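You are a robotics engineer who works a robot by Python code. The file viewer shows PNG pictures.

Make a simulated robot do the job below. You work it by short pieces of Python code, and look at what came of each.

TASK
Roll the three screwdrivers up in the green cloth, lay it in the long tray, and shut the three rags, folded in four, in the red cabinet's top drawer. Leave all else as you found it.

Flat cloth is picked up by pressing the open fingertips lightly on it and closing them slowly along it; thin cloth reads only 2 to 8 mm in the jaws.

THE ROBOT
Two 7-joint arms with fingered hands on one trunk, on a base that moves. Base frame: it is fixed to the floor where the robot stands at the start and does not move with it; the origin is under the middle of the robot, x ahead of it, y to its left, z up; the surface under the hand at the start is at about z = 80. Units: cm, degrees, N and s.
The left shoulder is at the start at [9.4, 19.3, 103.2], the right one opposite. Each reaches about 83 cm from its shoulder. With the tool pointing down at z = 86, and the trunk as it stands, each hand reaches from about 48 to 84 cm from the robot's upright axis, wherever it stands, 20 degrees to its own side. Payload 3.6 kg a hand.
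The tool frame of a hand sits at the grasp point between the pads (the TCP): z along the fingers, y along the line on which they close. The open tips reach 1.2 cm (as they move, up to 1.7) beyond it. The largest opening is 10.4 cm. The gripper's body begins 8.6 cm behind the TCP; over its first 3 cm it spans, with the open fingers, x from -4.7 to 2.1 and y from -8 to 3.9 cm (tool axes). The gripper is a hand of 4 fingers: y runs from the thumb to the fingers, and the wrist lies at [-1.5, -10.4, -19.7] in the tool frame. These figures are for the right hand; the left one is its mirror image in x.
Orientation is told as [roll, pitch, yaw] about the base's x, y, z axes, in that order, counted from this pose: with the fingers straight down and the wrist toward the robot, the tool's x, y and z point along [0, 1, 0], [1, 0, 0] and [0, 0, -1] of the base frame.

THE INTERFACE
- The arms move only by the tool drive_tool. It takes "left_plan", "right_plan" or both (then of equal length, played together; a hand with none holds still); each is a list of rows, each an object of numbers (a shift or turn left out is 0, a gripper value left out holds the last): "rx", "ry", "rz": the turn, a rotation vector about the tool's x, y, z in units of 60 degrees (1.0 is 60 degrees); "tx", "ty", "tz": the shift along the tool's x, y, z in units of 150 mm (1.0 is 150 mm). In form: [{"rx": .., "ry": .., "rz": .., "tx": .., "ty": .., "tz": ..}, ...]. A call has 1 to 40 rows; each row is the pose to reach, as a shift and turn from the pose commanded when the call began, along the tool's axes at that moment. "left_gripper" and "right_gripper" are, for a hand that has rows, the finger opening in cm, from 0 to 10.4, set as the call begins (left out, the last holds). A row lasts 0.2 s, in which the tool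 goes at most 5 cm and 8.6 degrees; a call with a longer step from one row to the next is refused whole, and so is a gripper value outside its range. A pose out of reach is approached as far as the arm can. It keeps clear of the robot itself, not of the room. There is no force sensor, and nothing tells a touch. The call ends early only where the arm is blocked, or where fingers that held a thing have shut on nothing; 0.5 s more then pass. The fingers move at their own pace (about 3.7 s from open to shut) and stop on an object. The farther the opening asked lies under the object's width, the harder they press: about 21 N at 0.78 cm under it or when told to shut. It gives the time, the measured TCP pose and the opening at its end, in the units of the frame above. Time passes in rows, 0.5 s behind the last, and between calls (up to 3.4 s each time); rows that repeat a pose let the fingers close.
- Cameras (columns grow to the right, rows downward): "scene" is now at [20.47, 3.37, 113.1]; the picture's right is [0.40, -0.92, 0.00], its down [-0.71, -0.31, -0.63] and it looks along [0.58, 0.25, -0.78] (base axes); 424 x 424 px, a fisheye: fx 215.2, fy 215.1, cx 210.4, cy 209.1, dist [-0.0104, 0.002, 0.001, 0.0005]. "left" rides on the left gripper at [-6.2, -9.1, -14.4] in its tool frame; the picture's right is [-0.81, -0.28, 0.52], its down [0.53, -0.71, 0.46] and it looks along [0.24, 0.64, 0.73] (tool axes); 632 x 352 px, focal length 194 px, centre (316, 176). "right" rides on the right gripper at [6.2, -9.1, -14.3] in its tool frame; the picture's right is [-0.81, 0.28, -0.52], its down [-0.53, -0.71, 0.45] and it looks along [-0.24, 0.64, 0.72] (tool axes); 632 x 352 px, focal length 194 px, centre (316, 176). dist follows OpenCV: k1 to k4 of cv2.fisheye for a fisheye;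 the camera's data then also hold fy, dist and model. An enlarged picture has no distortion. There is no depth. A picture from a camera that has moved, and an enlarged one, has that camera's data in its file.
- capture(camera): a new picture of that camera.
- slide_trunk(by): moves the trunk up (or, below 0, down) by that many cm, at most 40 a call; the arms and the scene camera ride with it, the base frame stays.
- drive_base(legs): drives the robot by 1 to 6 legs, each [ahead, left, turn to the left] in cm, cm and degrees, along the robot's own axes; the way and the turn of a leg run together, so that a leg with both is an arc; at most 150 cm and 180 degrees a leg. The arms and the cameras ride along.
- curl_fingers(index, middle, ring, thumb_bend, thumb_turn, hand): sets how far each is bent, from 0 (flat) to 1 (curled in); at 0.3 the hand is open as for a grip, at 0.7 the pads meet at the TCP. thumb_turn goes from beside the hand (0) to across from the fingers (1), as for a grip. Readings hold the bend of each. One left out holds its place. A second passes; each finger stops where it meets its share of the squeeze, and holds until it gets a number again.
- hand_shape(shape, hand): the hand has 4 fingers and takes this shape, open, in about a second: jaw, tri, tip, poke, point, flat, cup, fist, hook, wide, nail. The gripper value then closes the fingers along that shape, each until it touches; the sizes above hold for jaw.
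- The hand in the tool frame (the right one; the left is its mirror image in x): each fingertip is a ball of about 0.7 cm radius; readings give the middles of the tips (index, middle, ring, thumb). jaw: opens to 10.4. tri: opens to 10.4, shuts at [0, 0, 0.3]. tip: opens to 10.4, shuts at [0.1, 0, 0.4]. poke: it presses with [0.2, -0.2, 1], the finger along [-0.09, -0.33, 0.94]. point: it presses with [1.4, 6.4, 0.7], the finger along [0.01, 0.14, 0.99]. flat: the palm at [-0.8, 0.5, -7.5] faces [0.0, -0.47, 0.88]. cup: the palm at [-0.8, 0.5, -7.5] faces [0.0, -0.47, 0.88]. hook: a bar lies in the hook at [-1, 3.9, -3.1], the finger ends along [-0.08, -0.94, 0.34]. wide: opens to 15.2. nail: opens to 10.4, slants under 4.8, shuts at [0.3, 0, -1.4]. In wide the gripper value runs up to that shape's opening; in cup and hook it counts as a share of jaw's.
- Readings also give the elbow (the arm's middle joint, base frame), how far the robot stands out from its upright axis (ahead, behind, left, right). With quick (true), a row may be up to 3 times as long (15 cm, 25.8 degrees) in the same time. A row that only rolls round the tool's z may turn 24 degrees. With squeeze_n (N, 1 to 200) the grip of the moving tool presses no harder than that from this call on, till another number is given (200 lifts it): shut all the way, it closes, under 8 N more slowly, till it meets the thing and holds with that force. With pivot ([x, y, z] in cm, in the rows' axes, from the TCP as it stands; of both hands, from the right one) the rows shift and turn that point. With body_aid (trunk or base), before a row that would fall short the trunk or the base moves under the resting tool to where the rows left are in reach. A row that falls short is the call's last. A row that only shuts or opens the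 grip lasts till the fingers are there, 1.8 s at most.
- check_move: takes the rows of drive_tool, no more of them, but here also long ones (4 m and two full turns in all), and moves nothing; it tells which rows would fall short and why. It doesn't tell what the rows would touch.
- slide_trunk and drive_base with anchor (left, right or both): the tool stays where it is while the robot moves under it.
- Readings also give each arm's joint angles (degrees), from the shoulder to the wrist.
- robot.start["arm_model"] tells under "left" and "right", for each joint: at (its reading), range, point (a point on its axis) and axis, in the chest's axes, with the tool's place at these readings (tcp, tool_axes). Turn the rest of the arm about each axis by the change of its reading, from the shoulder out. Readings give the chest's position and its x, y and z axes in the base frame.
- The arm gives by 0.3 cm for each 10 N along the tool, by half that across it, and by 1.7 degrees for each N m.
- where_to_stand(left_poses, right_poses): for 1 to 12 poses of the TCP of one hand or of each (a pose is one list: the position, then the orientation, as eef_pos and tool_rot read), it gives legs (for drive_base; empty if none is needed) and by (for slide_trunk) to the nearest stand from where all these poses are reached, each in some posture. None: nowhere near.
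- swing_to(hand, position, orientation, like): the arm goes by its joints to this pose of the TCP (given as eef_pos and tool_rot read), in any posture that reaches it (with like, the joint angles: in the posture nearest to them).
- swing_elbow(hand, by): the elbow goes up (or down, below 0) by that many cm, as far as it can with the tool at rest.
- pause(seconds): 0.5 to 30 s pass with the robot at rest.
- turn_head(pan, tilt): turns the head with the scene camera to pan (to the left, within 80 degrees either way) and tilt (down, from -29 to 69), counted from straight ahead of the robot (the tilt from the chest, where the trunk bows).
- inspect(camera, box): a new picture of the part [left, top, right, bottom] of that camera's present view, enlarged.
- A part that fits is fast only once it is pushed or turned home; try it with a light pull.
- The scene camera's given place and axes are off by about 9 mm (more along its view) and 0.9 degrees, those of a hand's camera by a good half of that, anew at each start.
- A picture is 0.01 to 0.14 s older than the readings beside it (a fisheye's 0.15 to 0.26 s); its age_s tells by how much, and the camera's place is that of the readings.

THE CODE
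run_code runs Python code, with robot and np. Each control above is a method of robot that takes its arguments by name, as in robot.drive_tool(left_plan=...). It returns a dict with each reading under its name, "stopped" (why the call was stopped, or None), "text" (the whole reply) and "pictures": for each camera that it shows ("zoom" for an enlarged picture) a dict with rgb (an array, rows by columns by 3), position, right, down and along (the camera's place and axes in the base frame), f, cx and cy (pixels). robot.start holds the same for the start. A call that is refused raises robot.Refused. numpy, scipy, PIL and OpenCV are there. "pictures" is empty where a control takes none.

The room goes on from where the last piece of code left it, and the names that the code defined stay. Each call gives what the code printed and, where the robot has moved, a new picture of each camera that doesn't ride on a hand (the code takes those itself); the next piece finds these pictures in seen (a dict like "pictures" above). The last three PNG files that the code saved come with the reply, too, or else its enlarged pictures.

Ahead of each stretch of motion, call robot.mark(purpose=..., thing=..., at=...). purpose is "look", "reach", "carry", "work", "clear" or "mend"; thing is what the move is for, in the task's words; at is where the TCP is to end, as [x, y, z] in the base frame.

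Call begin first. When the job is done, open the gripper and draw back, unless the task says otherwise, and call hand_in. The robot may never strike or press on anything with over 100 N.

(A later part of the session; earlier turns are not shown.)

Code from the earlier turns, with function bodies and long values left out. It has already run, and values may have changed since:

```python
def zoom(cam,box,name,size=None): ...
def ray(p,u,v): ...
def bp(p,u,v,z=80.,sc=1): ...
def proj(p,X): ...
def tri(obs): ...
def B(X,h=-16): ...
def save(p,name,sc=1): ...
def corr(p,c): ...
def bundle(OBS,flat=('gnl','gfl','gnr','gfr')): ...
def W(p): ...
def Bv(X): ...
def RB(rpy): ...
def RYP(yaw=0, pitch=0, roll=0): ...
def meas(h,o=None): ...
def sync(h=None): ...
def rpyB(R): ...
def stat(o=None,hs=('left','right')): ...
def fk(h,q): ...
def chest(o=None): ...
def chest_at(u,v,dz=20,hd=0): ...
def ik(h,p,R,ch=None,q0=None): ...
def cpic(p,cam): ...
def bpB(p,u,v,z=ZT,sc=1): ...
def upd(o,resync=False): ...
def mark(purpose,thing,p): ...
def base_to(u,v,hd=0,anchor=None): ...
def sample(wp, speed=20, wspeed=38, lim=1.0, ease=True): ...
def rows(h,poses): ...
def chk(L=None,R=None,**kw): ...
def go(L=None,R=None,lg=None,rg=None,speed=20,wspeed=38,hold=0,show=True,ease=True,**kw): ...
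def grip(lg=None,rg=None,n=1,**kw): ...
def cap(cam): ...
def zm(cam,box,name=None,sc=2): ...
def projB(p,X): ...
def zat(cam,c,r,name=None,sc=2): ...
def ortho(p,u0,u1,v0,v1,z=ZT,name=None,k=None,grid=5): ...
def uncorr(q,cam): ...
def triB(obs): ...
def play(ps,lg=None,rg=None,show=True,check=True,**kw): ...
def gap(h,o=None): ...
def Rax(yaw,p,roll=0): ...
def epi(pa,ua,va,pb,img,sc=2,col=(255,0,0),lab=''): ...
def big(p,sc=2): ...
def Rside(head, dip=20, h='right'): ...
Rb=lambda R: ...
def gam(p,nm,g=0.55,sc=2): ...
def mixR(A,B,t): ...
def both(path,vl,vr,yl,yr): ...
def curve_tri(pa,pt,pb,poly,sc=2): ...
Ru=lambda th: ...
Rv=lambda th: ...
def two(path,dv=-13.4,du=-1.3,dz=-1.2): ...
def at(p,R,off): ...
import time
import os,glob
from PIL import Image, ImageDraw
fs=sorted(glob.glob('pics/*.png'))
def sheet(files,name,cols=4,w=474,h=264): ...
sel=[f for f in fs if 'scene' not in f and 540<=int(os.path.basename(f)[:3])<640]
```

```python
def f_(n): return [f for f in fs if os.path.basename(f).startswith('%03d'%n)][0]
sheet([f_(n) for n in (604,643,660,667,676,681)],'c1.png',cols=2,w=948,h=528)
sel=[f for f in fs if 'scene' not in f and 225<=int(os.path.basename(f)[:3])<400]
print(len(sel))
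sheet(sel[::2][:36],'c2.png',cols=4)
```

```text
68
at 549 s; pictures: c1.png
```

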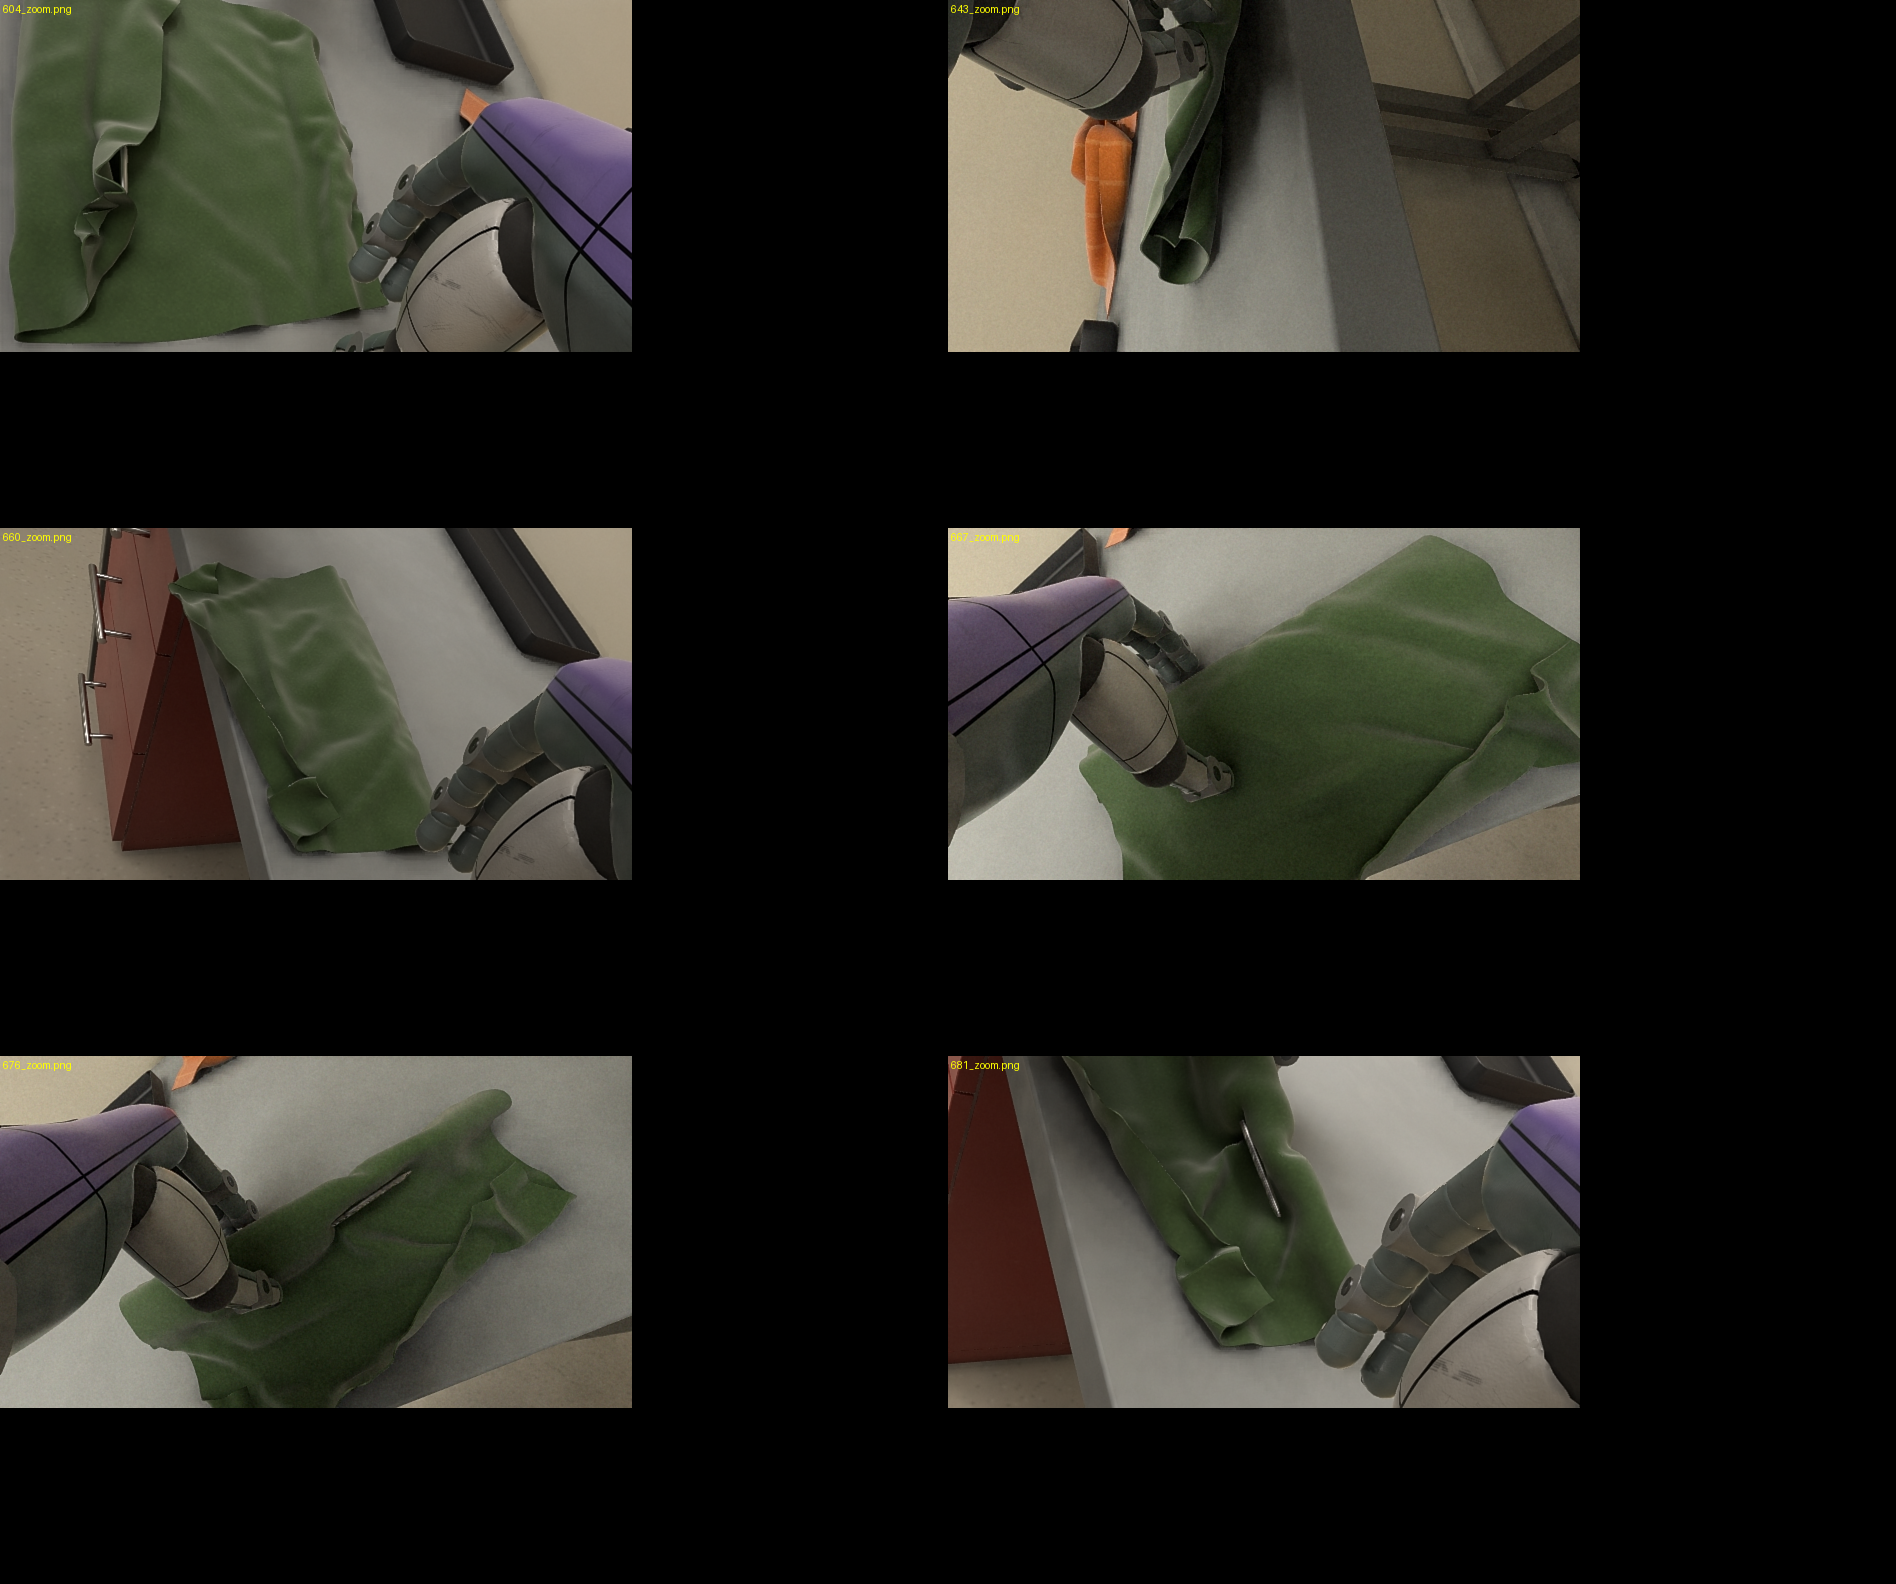

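View /workdir/runs/start0/c2.png

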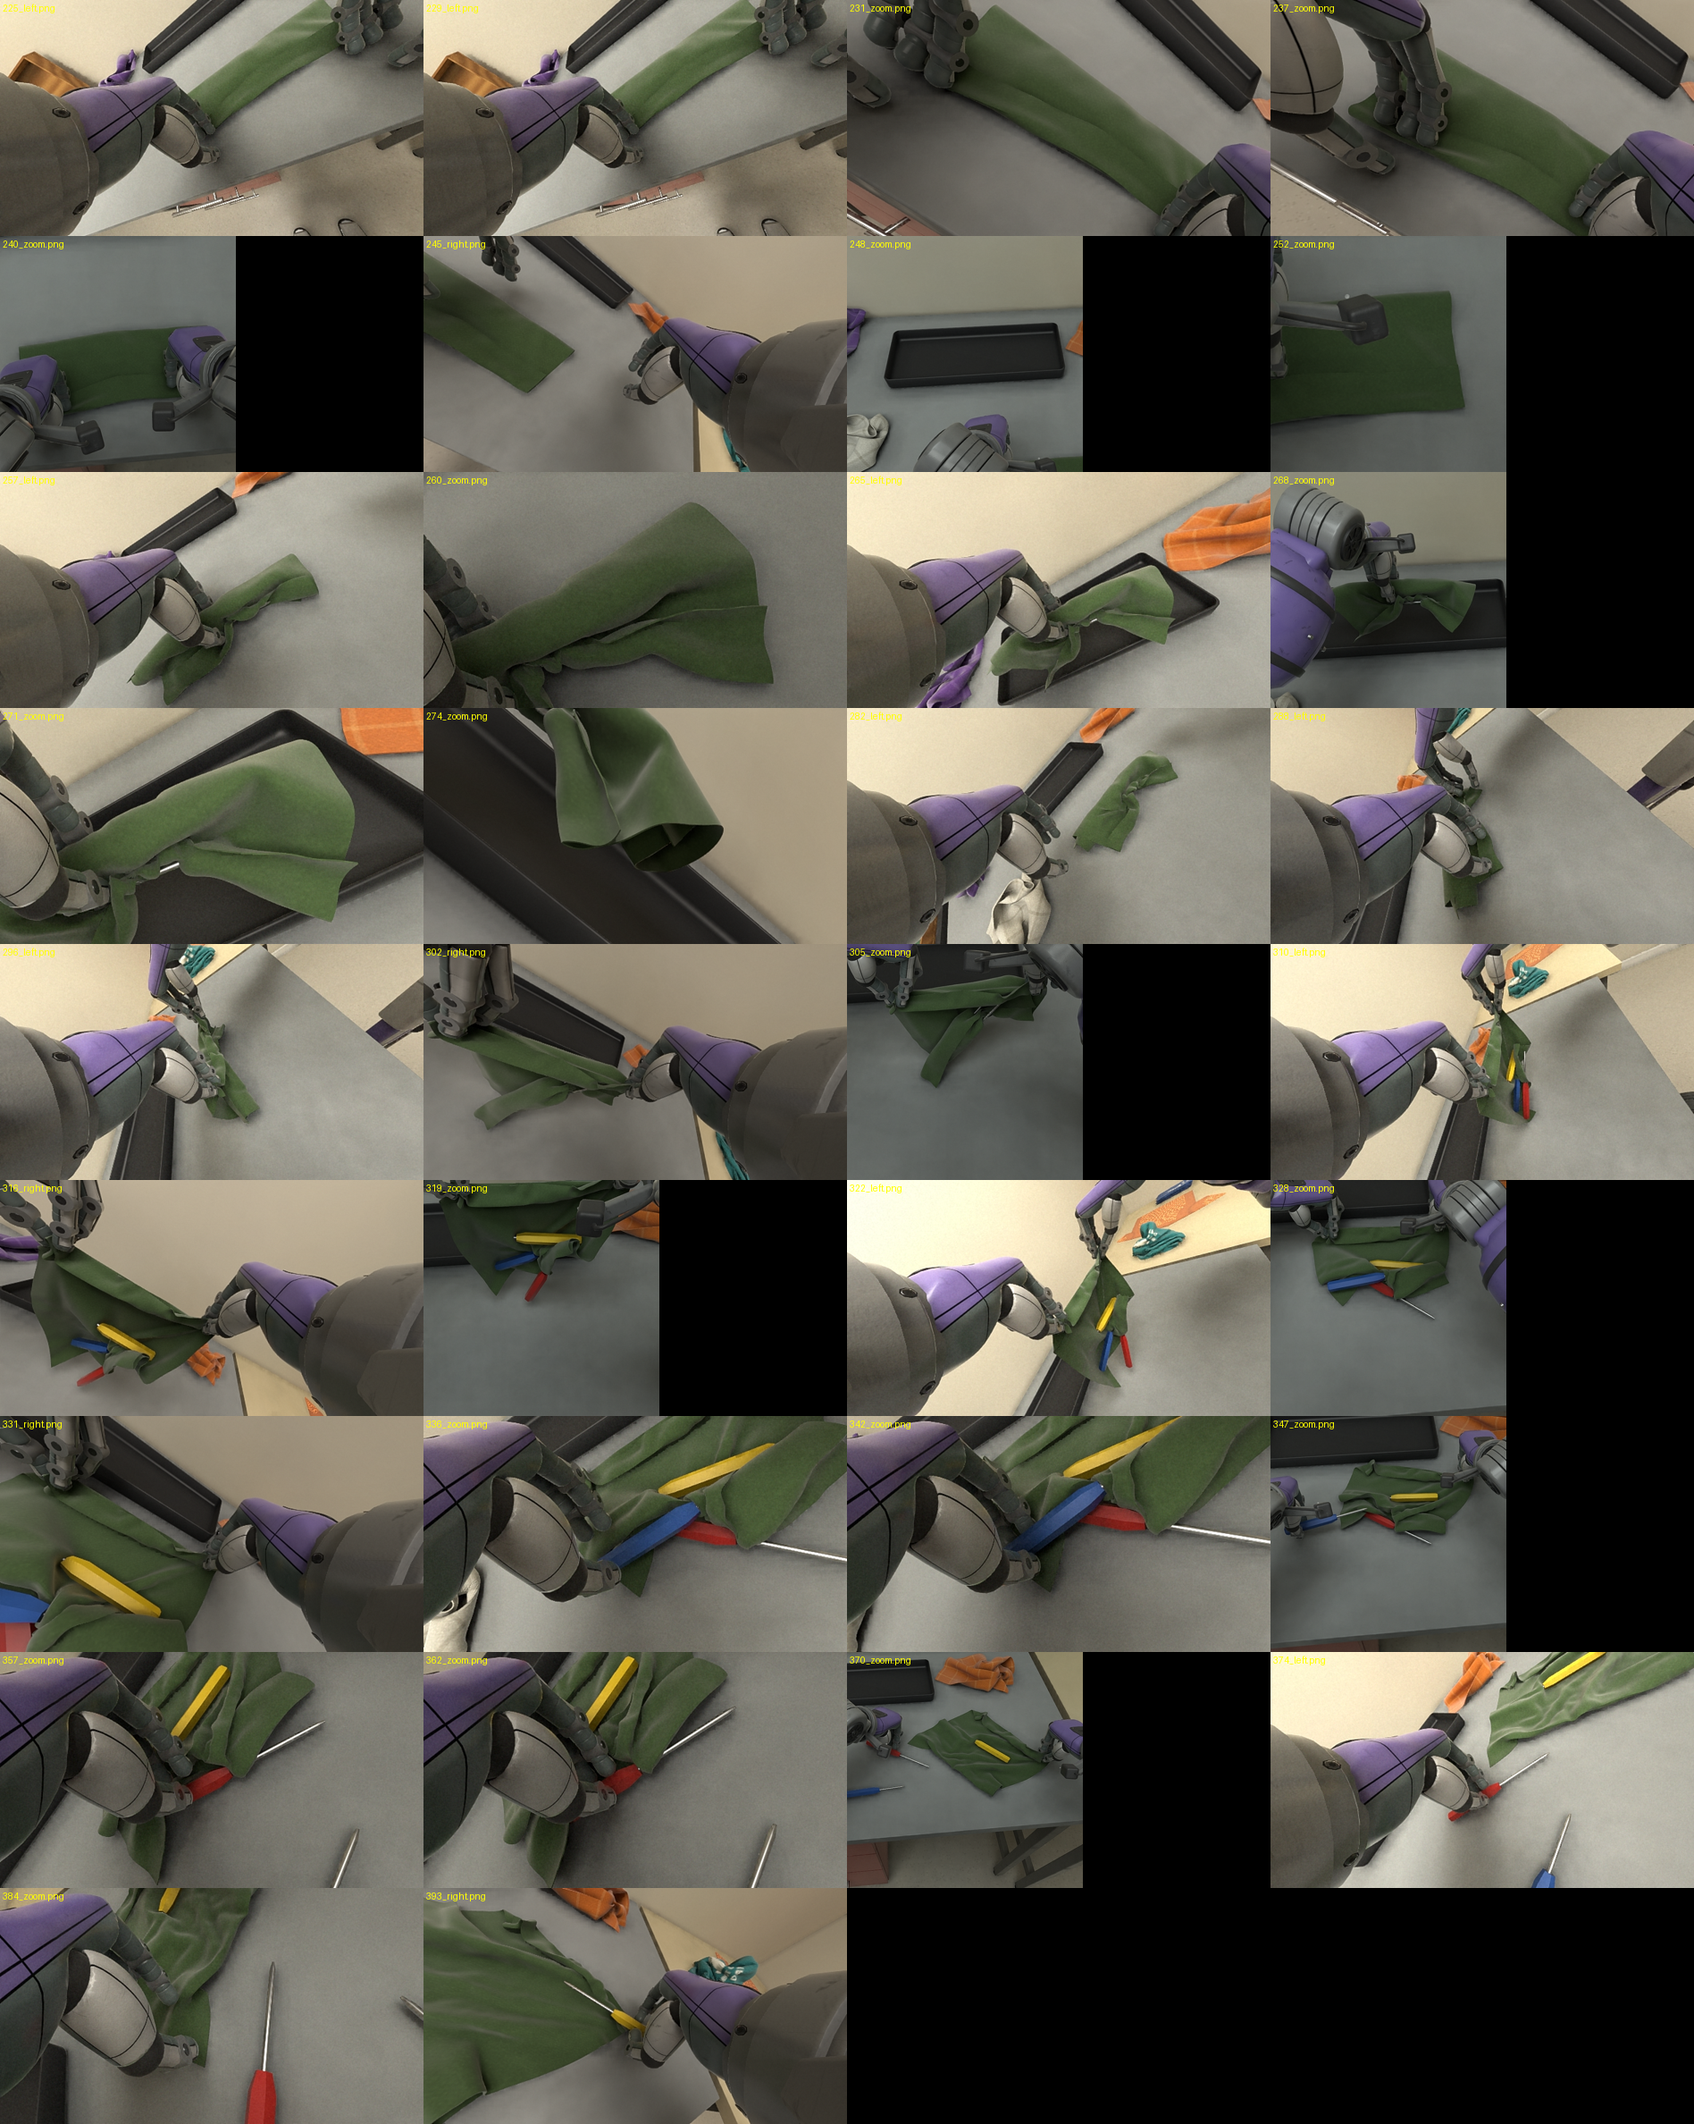

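```python
mark('mend','green cloth roll',(84,33,95))
go(L=[((88,8,92),RYP(6)),((84,17,96),RYP(0))],R=[((77,-16,93),RYP(35)),((68,-22,96),RYP(25))],lg=6.5,rg=3.3,squeeze_n=200)
base_to(21,14)
upd(robot.hand_shape(shape='jaw',hand='left'))
stat()
zl=zm('left',[200,130,520,310],'zl.png')
zs=zat('scene',(88,28,82),22,'zs.png')
```

```text
left uvz [83.94 16.92 96.  ] rpy [ 0.2 -0.2  0.1] open 6.5 q [76.7, 32.7, -48.2, 86.7, 35.6, -76.9, 37.5] elb [ 50.  34. 109.] err [-0.06 -0.08  0.  ]
right uvz [ 67.93 -22.06  95.99] rpy [-0.  -0.1 25.2] open 3.19 q [86.6, 70.2, -75.6, 121.5, 59.0, -53.5, 32.4] elb [ 39. -48. 118.] err [-0.07 -0.06 -0.01]
base [20.61 -0.45] 0.3 t 550.2 stopped None
left uvz [84.52 30.92 96.03] rpy [ 0.2 -0.2 -0.1] open 9.66 q [76.9, 32.6, -48.2, 86.5, 35.7, -76.9, 37.5] elb [ 50.  48. 109.] err [0.  0.1 0. ]
right uvz [68.32 -7.99 95.97] rpy [ 0.   0.1 25. ] open 3.19 q [86.7, 70.1, -75.7, 121.3, 59.2, -53.6, 32.1] elb [ 39. -34. 118.] err [-0.02  0.09  0.01]
base [21.63 13.78] -0.3 t 553.2 stopped None
at 554 s; pictures: scene, zl.png, zs.png
```

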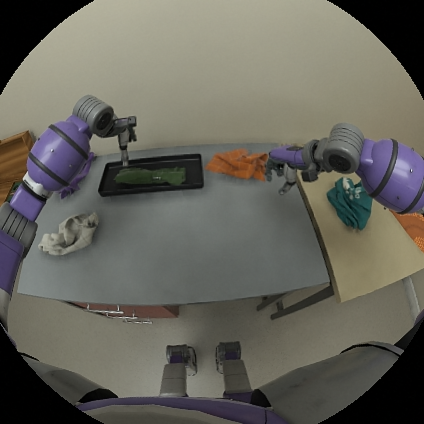

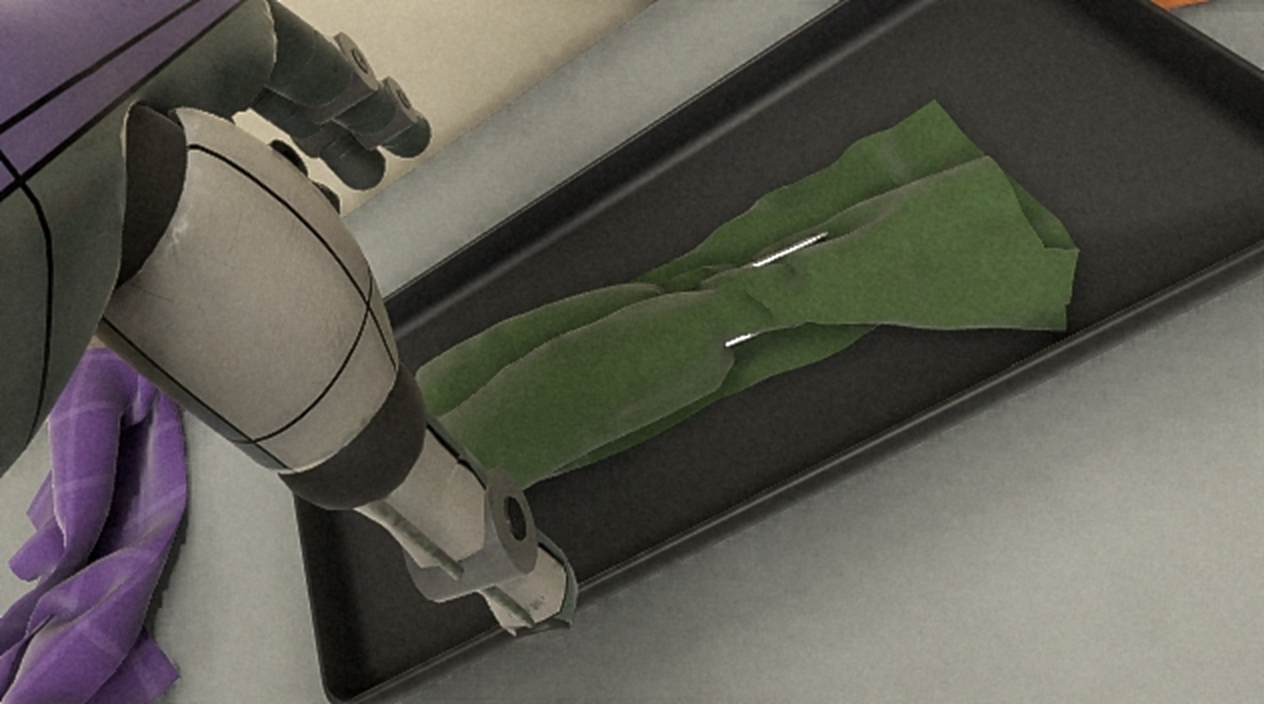

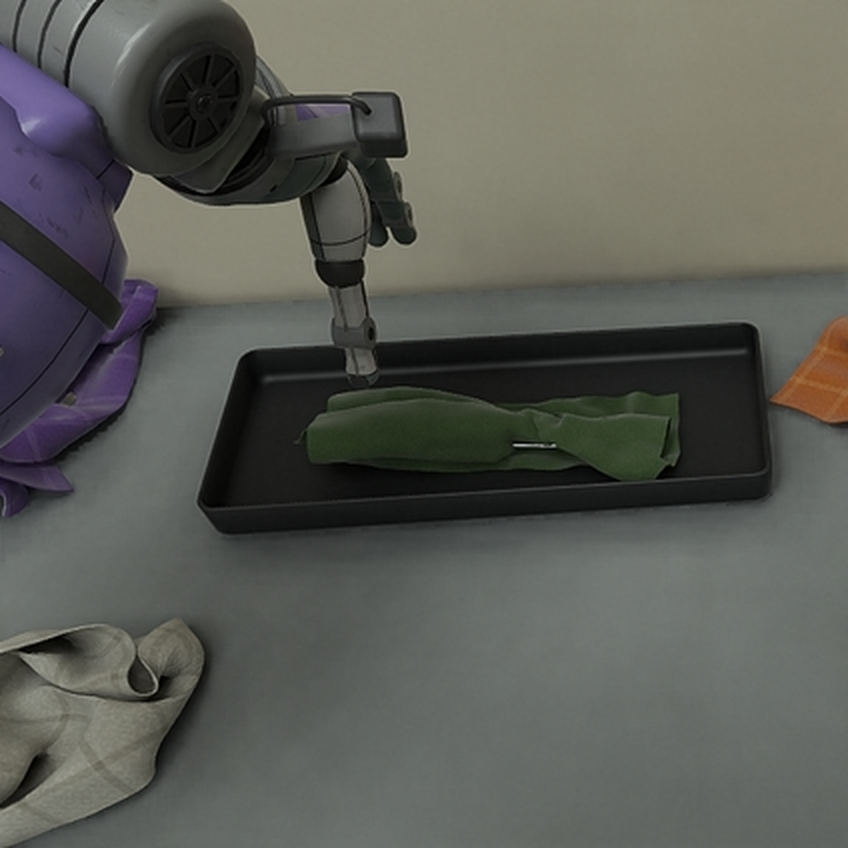

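```python
ortho(zl,78,98,10,46,z=81.3,name='o1.png',grid=2)
ortho(zs,78,98,10,46,z=81.3,name='o2.png',grid=2)
chk(L=[((88,31,88),RYP(0)),((88,31,81.7),RYP(0))])
```

```text
5 rows: every row is in reach
left fingertips at the last pose, as now bent (base frame): [[98.5, 3.4, 81.4], [99.1, 5.0, 81.3], [99.6, 6.5, 81.7], [87.4, 7.2, 81.5]]
at 556 s; pictures: scene, o1.png, o2.png
```

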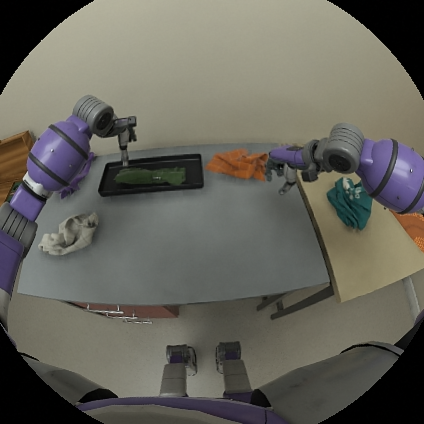

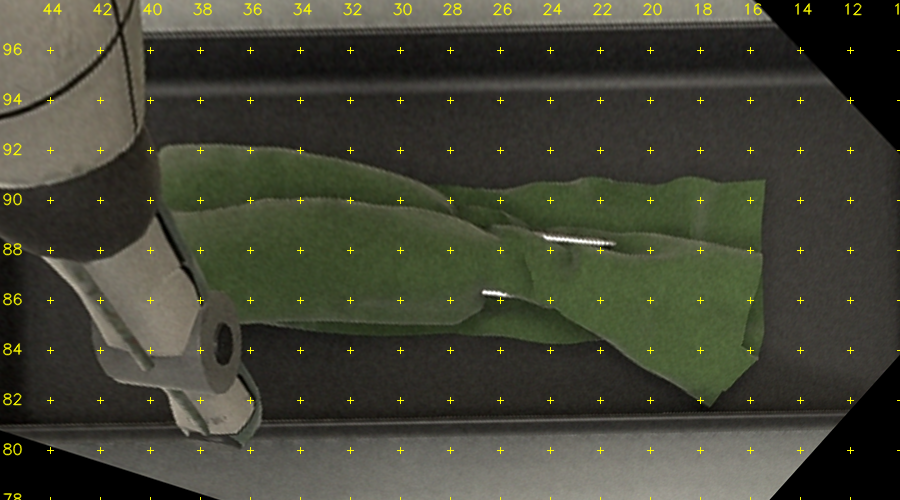

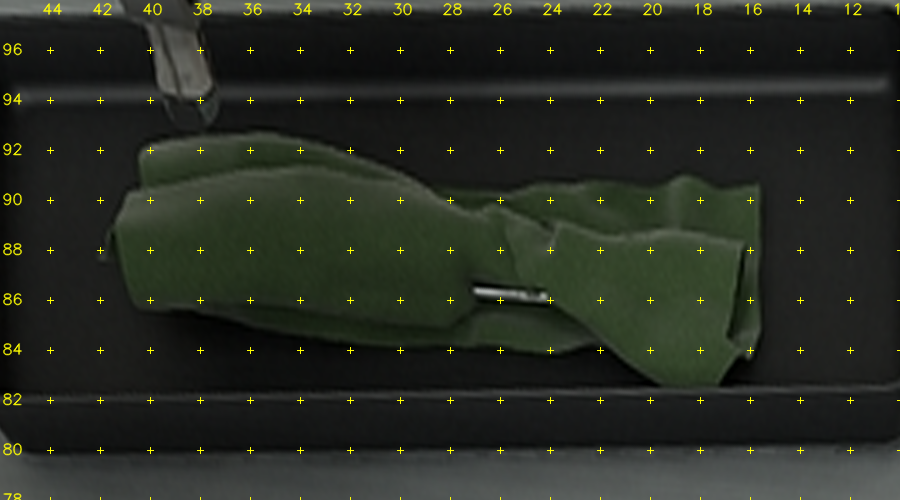

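```python
mark('mend','green cloth roll',(88,30.4,81.7))
go(L=[((87.6,30.5,90),RYP(0),9),((88,30.4,85),RYP(0),9),((88,30.4,81.75),RYP(0),8)],lg=6.6)
grip(lg=0,squeeze_n=8)
stat(); print(gap('left'))
zl=zm('left',[200,130,520,310],'zl.png')
```

```text
left uvz [87.98 30.44 81.76] rpy [-0.3  0.1 -0.2] open 6.61 q [71.3, 21.7, -50.6, 58.7, 29.7, -53.7, 31.5] elb [ 51.  42. 105.] err [-0.02  0.04  0.01]
base [21.63 13.78] -0.3 t 559.0 stopped None
left uvz [87.95 30.45 81.81] rpy [-0.2  0.1 -0.1] open 0.81 q [71.3, 21.7, -50.6, 58.8, 29.6, -53.7, 31.6] elb [ 51.  42. 105.] err [-0.05  0.05  0.06]
base [21.63 13.78] -0.3 t 562.2 stopped None
left uvz [87.95 30.45 81.81] rpy [-0.2  0.1 -0.1] open 0.81 q [71.3, 21.7, -50.6, 58.8, 29.6, -53.7, 31.6] elb [ 51.  42. 105.] err [-0.05  0.05  0.06]
right uvz [68.29 -7.99 95.98] rpy [ 0.  0. 25.] open 3.19 q [86.7, 70.1, -75.7, 121.3, 59.2, -53.6, 32.1] elb [ 39. -34. 118.] err [-0.05  0.09  0.02]
base [21.63 13.78] -0.3 t 562.2 stopped None
[3.05 2.89]
at 562 s; pictures: scene, zl.png
```

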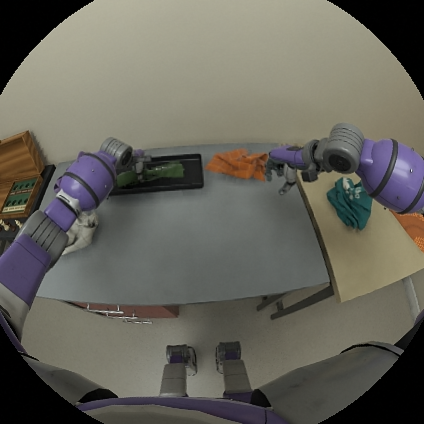

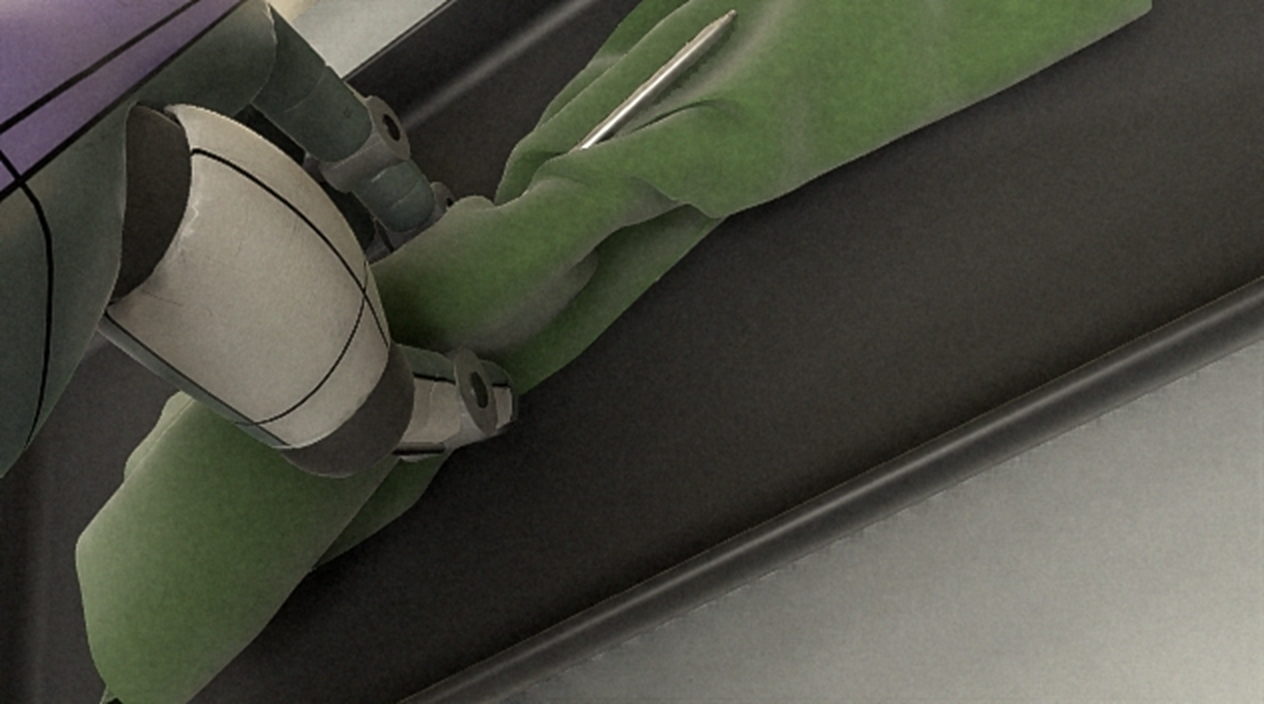

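```python
mark('mend','green cloth roll',(57,20,81.8))
go(L=[((87.5,30.3,87),RYP(0),10),((83,29,90.5),RYP(0)),((72,23,90),RYP(0)),((65,20.5,85),RYP(0),14),((61,20,82.6),RYP(0),10),((57,20,81.8),RYP(0),10)])
print(gap('left'))
zl=zm('left',[230,90,632,320],'zl.png')
zs=zat('scene',(60,15,81),18,'zs.png')
r=cap('right'); save(r,'r.png',2)
```

```text
left uvz [57.21 20.   82.47] rpy [-0.3 -0.5 -0.1] open 0.46 q [42.9, 35.7, -66.2, 129.3, -1.9, -90.4, 71.0] elb [38. 49. 99.] err [ 0.21 -0.    0.67]
base [21.64 13.78] -0.3 t 566.3 stopped None
[1.92 1.68]
at 568 s; pictures: scene, zl.png, zs.png, r.png
```

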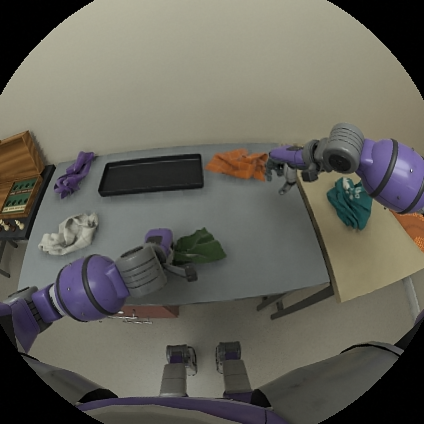

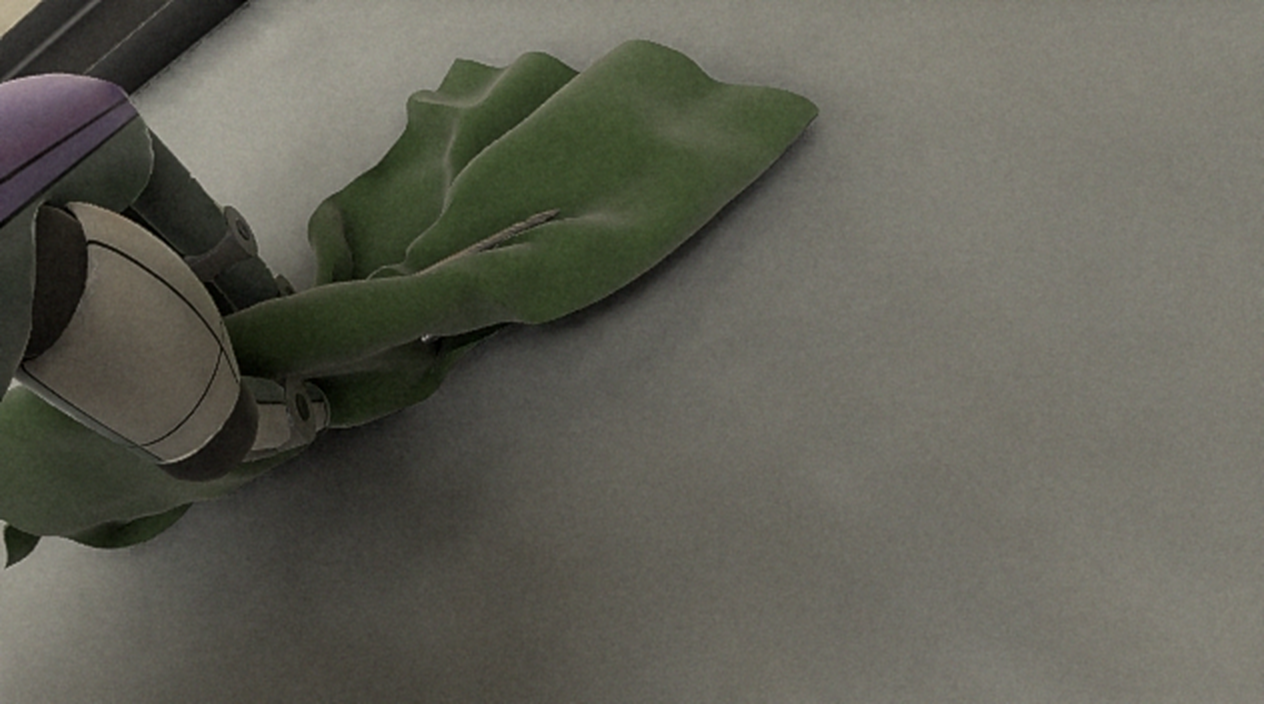

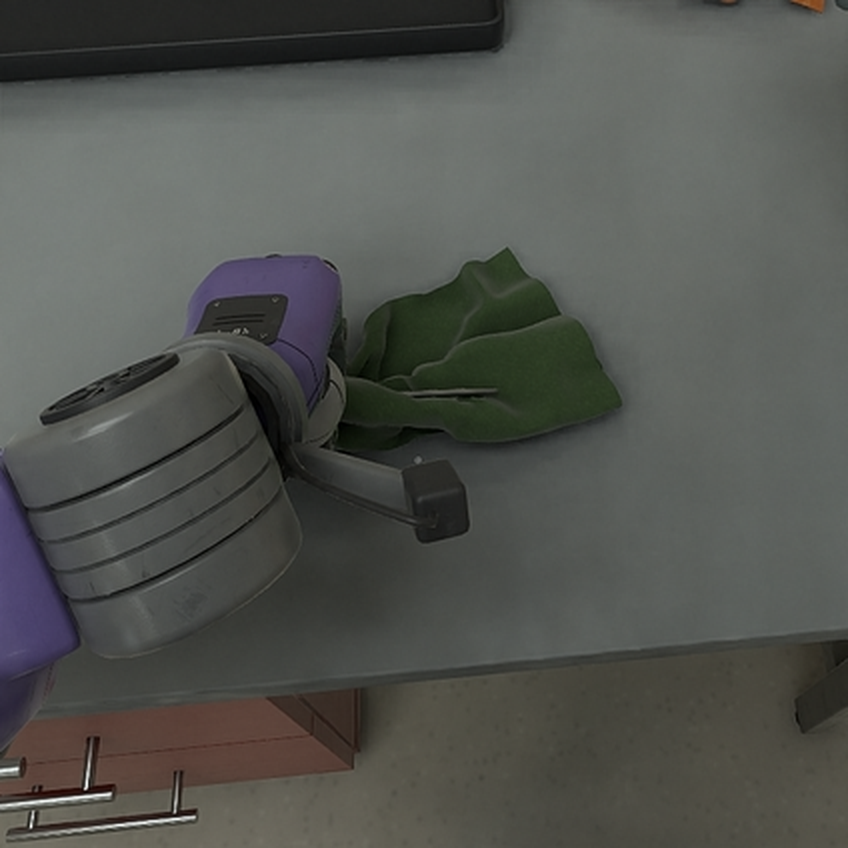

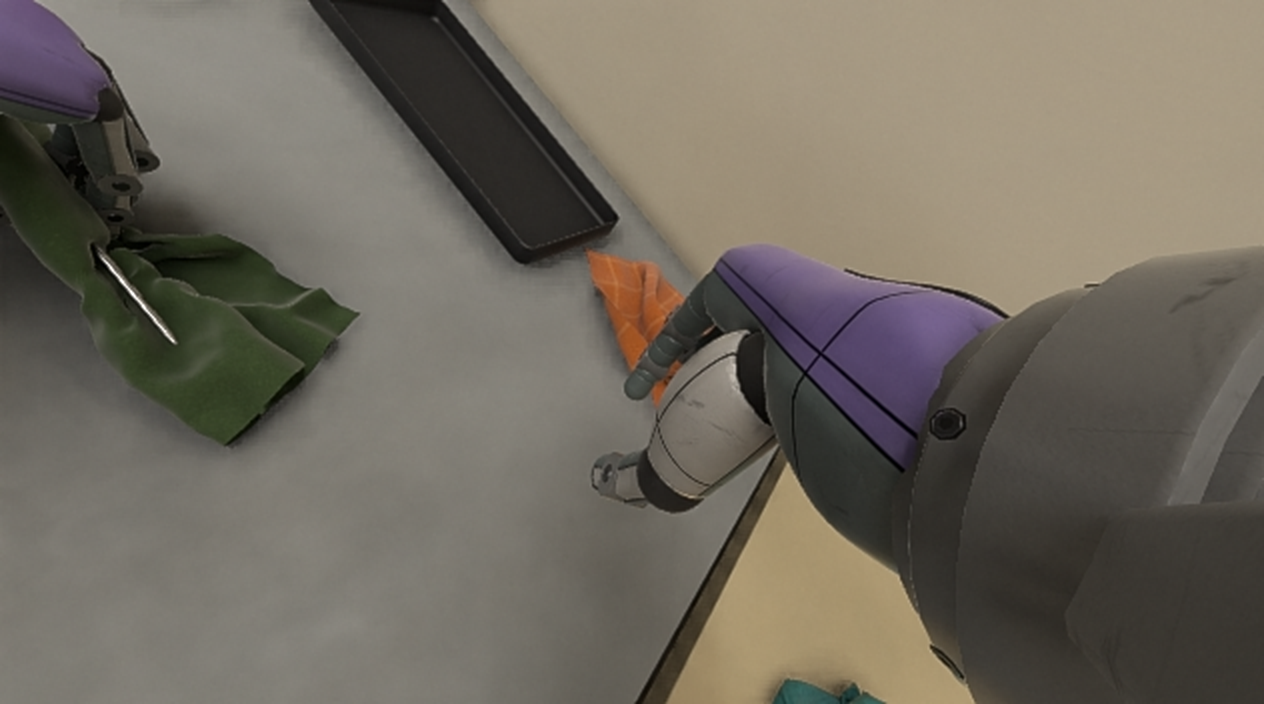

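```python
cR=triB([(r,359,313,2),(zs,507,248,2),(zl,458,60,2)]); print(cR)
mark('mend','green cloth',(64,30,92))
go(L=[((57.2,20,82.6),RYP(0))],lg=6.0,squeeze_n=200,hold=3,show=False)
go(L=[((57.5,21,88),RYP(-5)),((61,31,92),RYP(-60))],R=[((67.5,-4,94),RYP(45)),((66.5,2,91),RYP(70))])
upd(robot.hand_shape(shape='tri',hand='left'))
zs=zat('scene',(60,18,81),20,'zs.png')
zl=zm('left',[200,60,632,352],'zl.png')
zr=zm('right',[0,60,432,352],'zr.png')
```

```text
(array([66.15, 10.14, 80.52]), [0.05, 0.14, 0.1])
left uvz [61.03 31.07 92.03] rpy [ -0.1  -0.  -60.2] open 5.89 q [62.0, 69.4, -56.1, 124.1, 77.0, -51.1, -12.8] elb [ 37.  61. 114.] err [0.03 0.07 0.03]
right uvz [66.54  2.12 90.99] rpy [-0.2 -0.1 70.1] open 3.19 q [85.3, 54.8, -79.4, 109.0, 85.0, -49.0, -22.1] elb [ 45. -30. 115.] err [ 0.04  0.12 -0.01]
base [21.63 13.78] -0.3 t 572.2 stopped None
at 575 s; pictures: scene, zs.png, zl.png, zr.png
```

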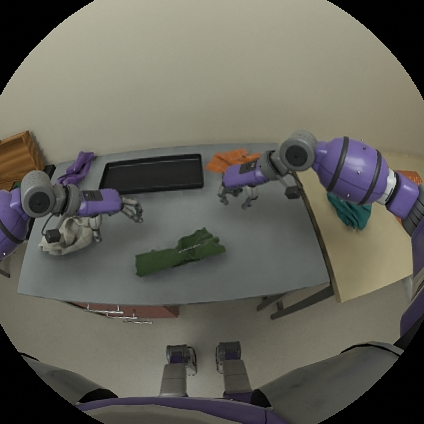

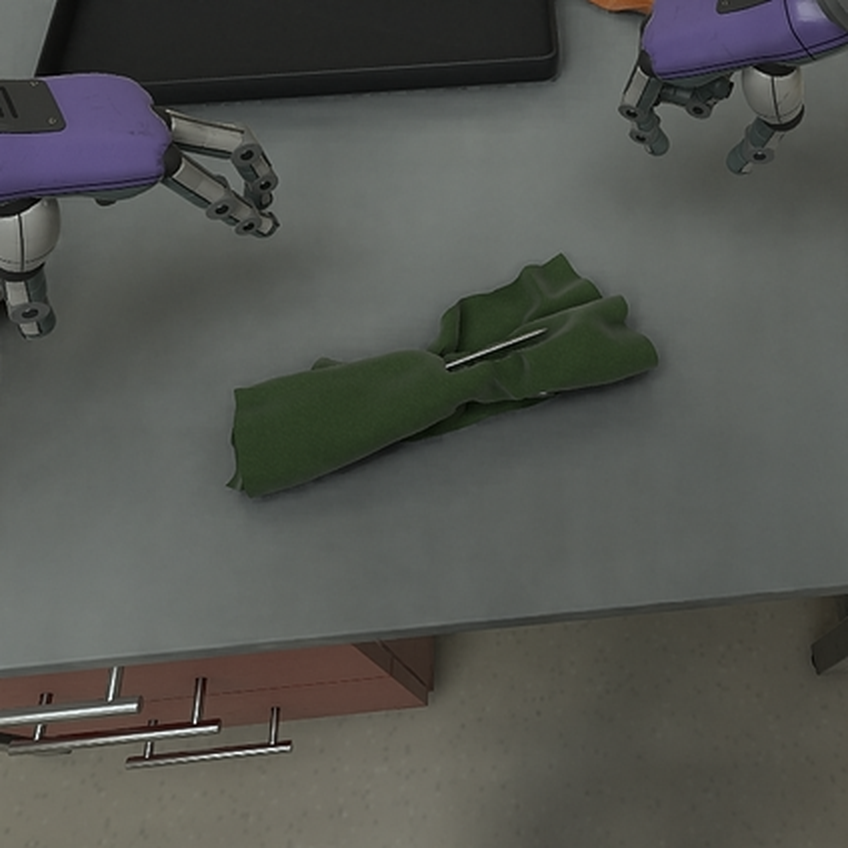

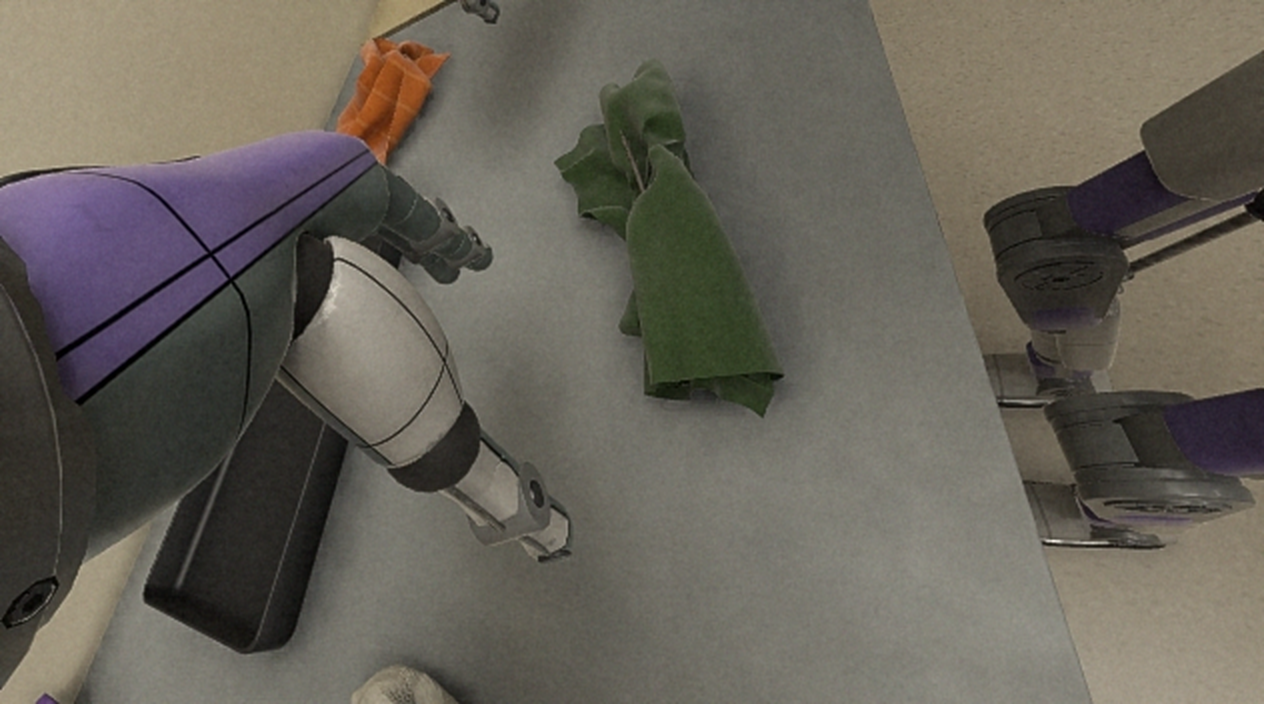

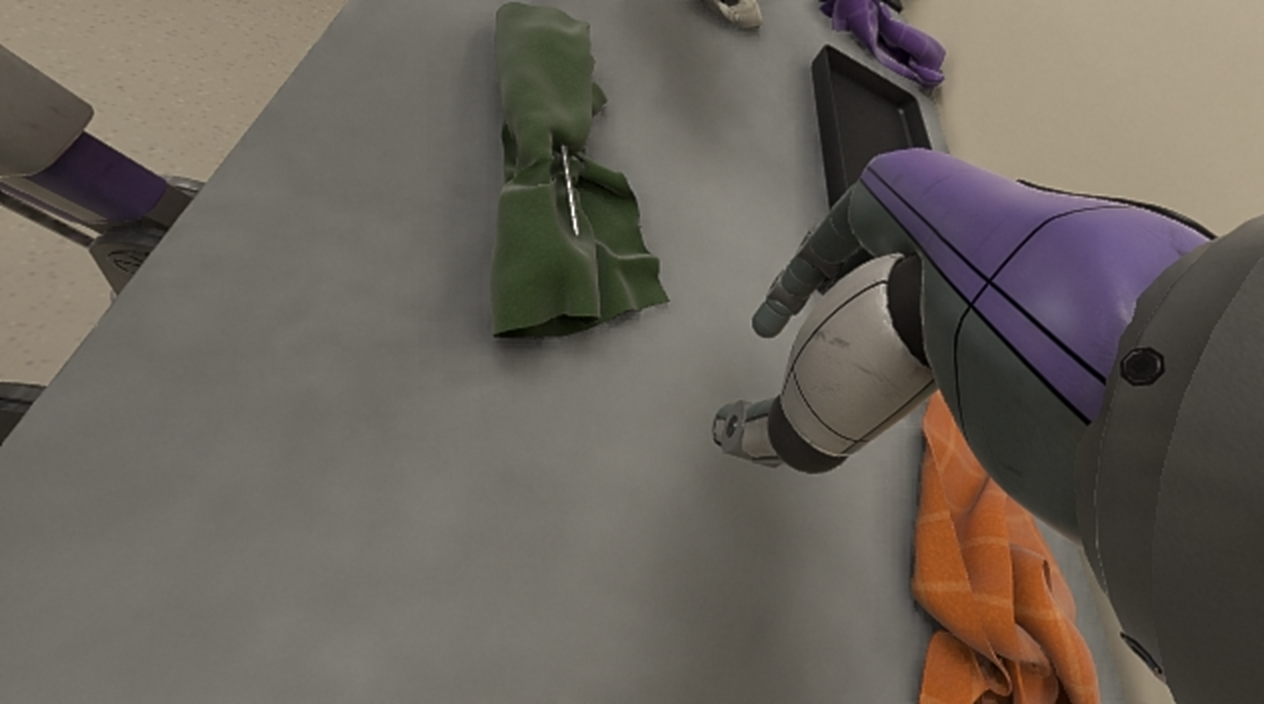

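```python
zl2=zat('left',(55,27,81),6,'zl.png')
zr2=zat('right',(62,12,81),7,'zr.png')
ortho(zs,48,72,2,34,z=80.6,name='o1.png',grid=2)
print(triB([(zr,668,301,2),(zs,561,253,2),(zl,555,163,2)]))
```

```text
(array([66.34, 10.2 , 80.22]), [0.18, 0.08, 0.12])
at 578 s; pictures: zl.png, zr.png, o1.png
```

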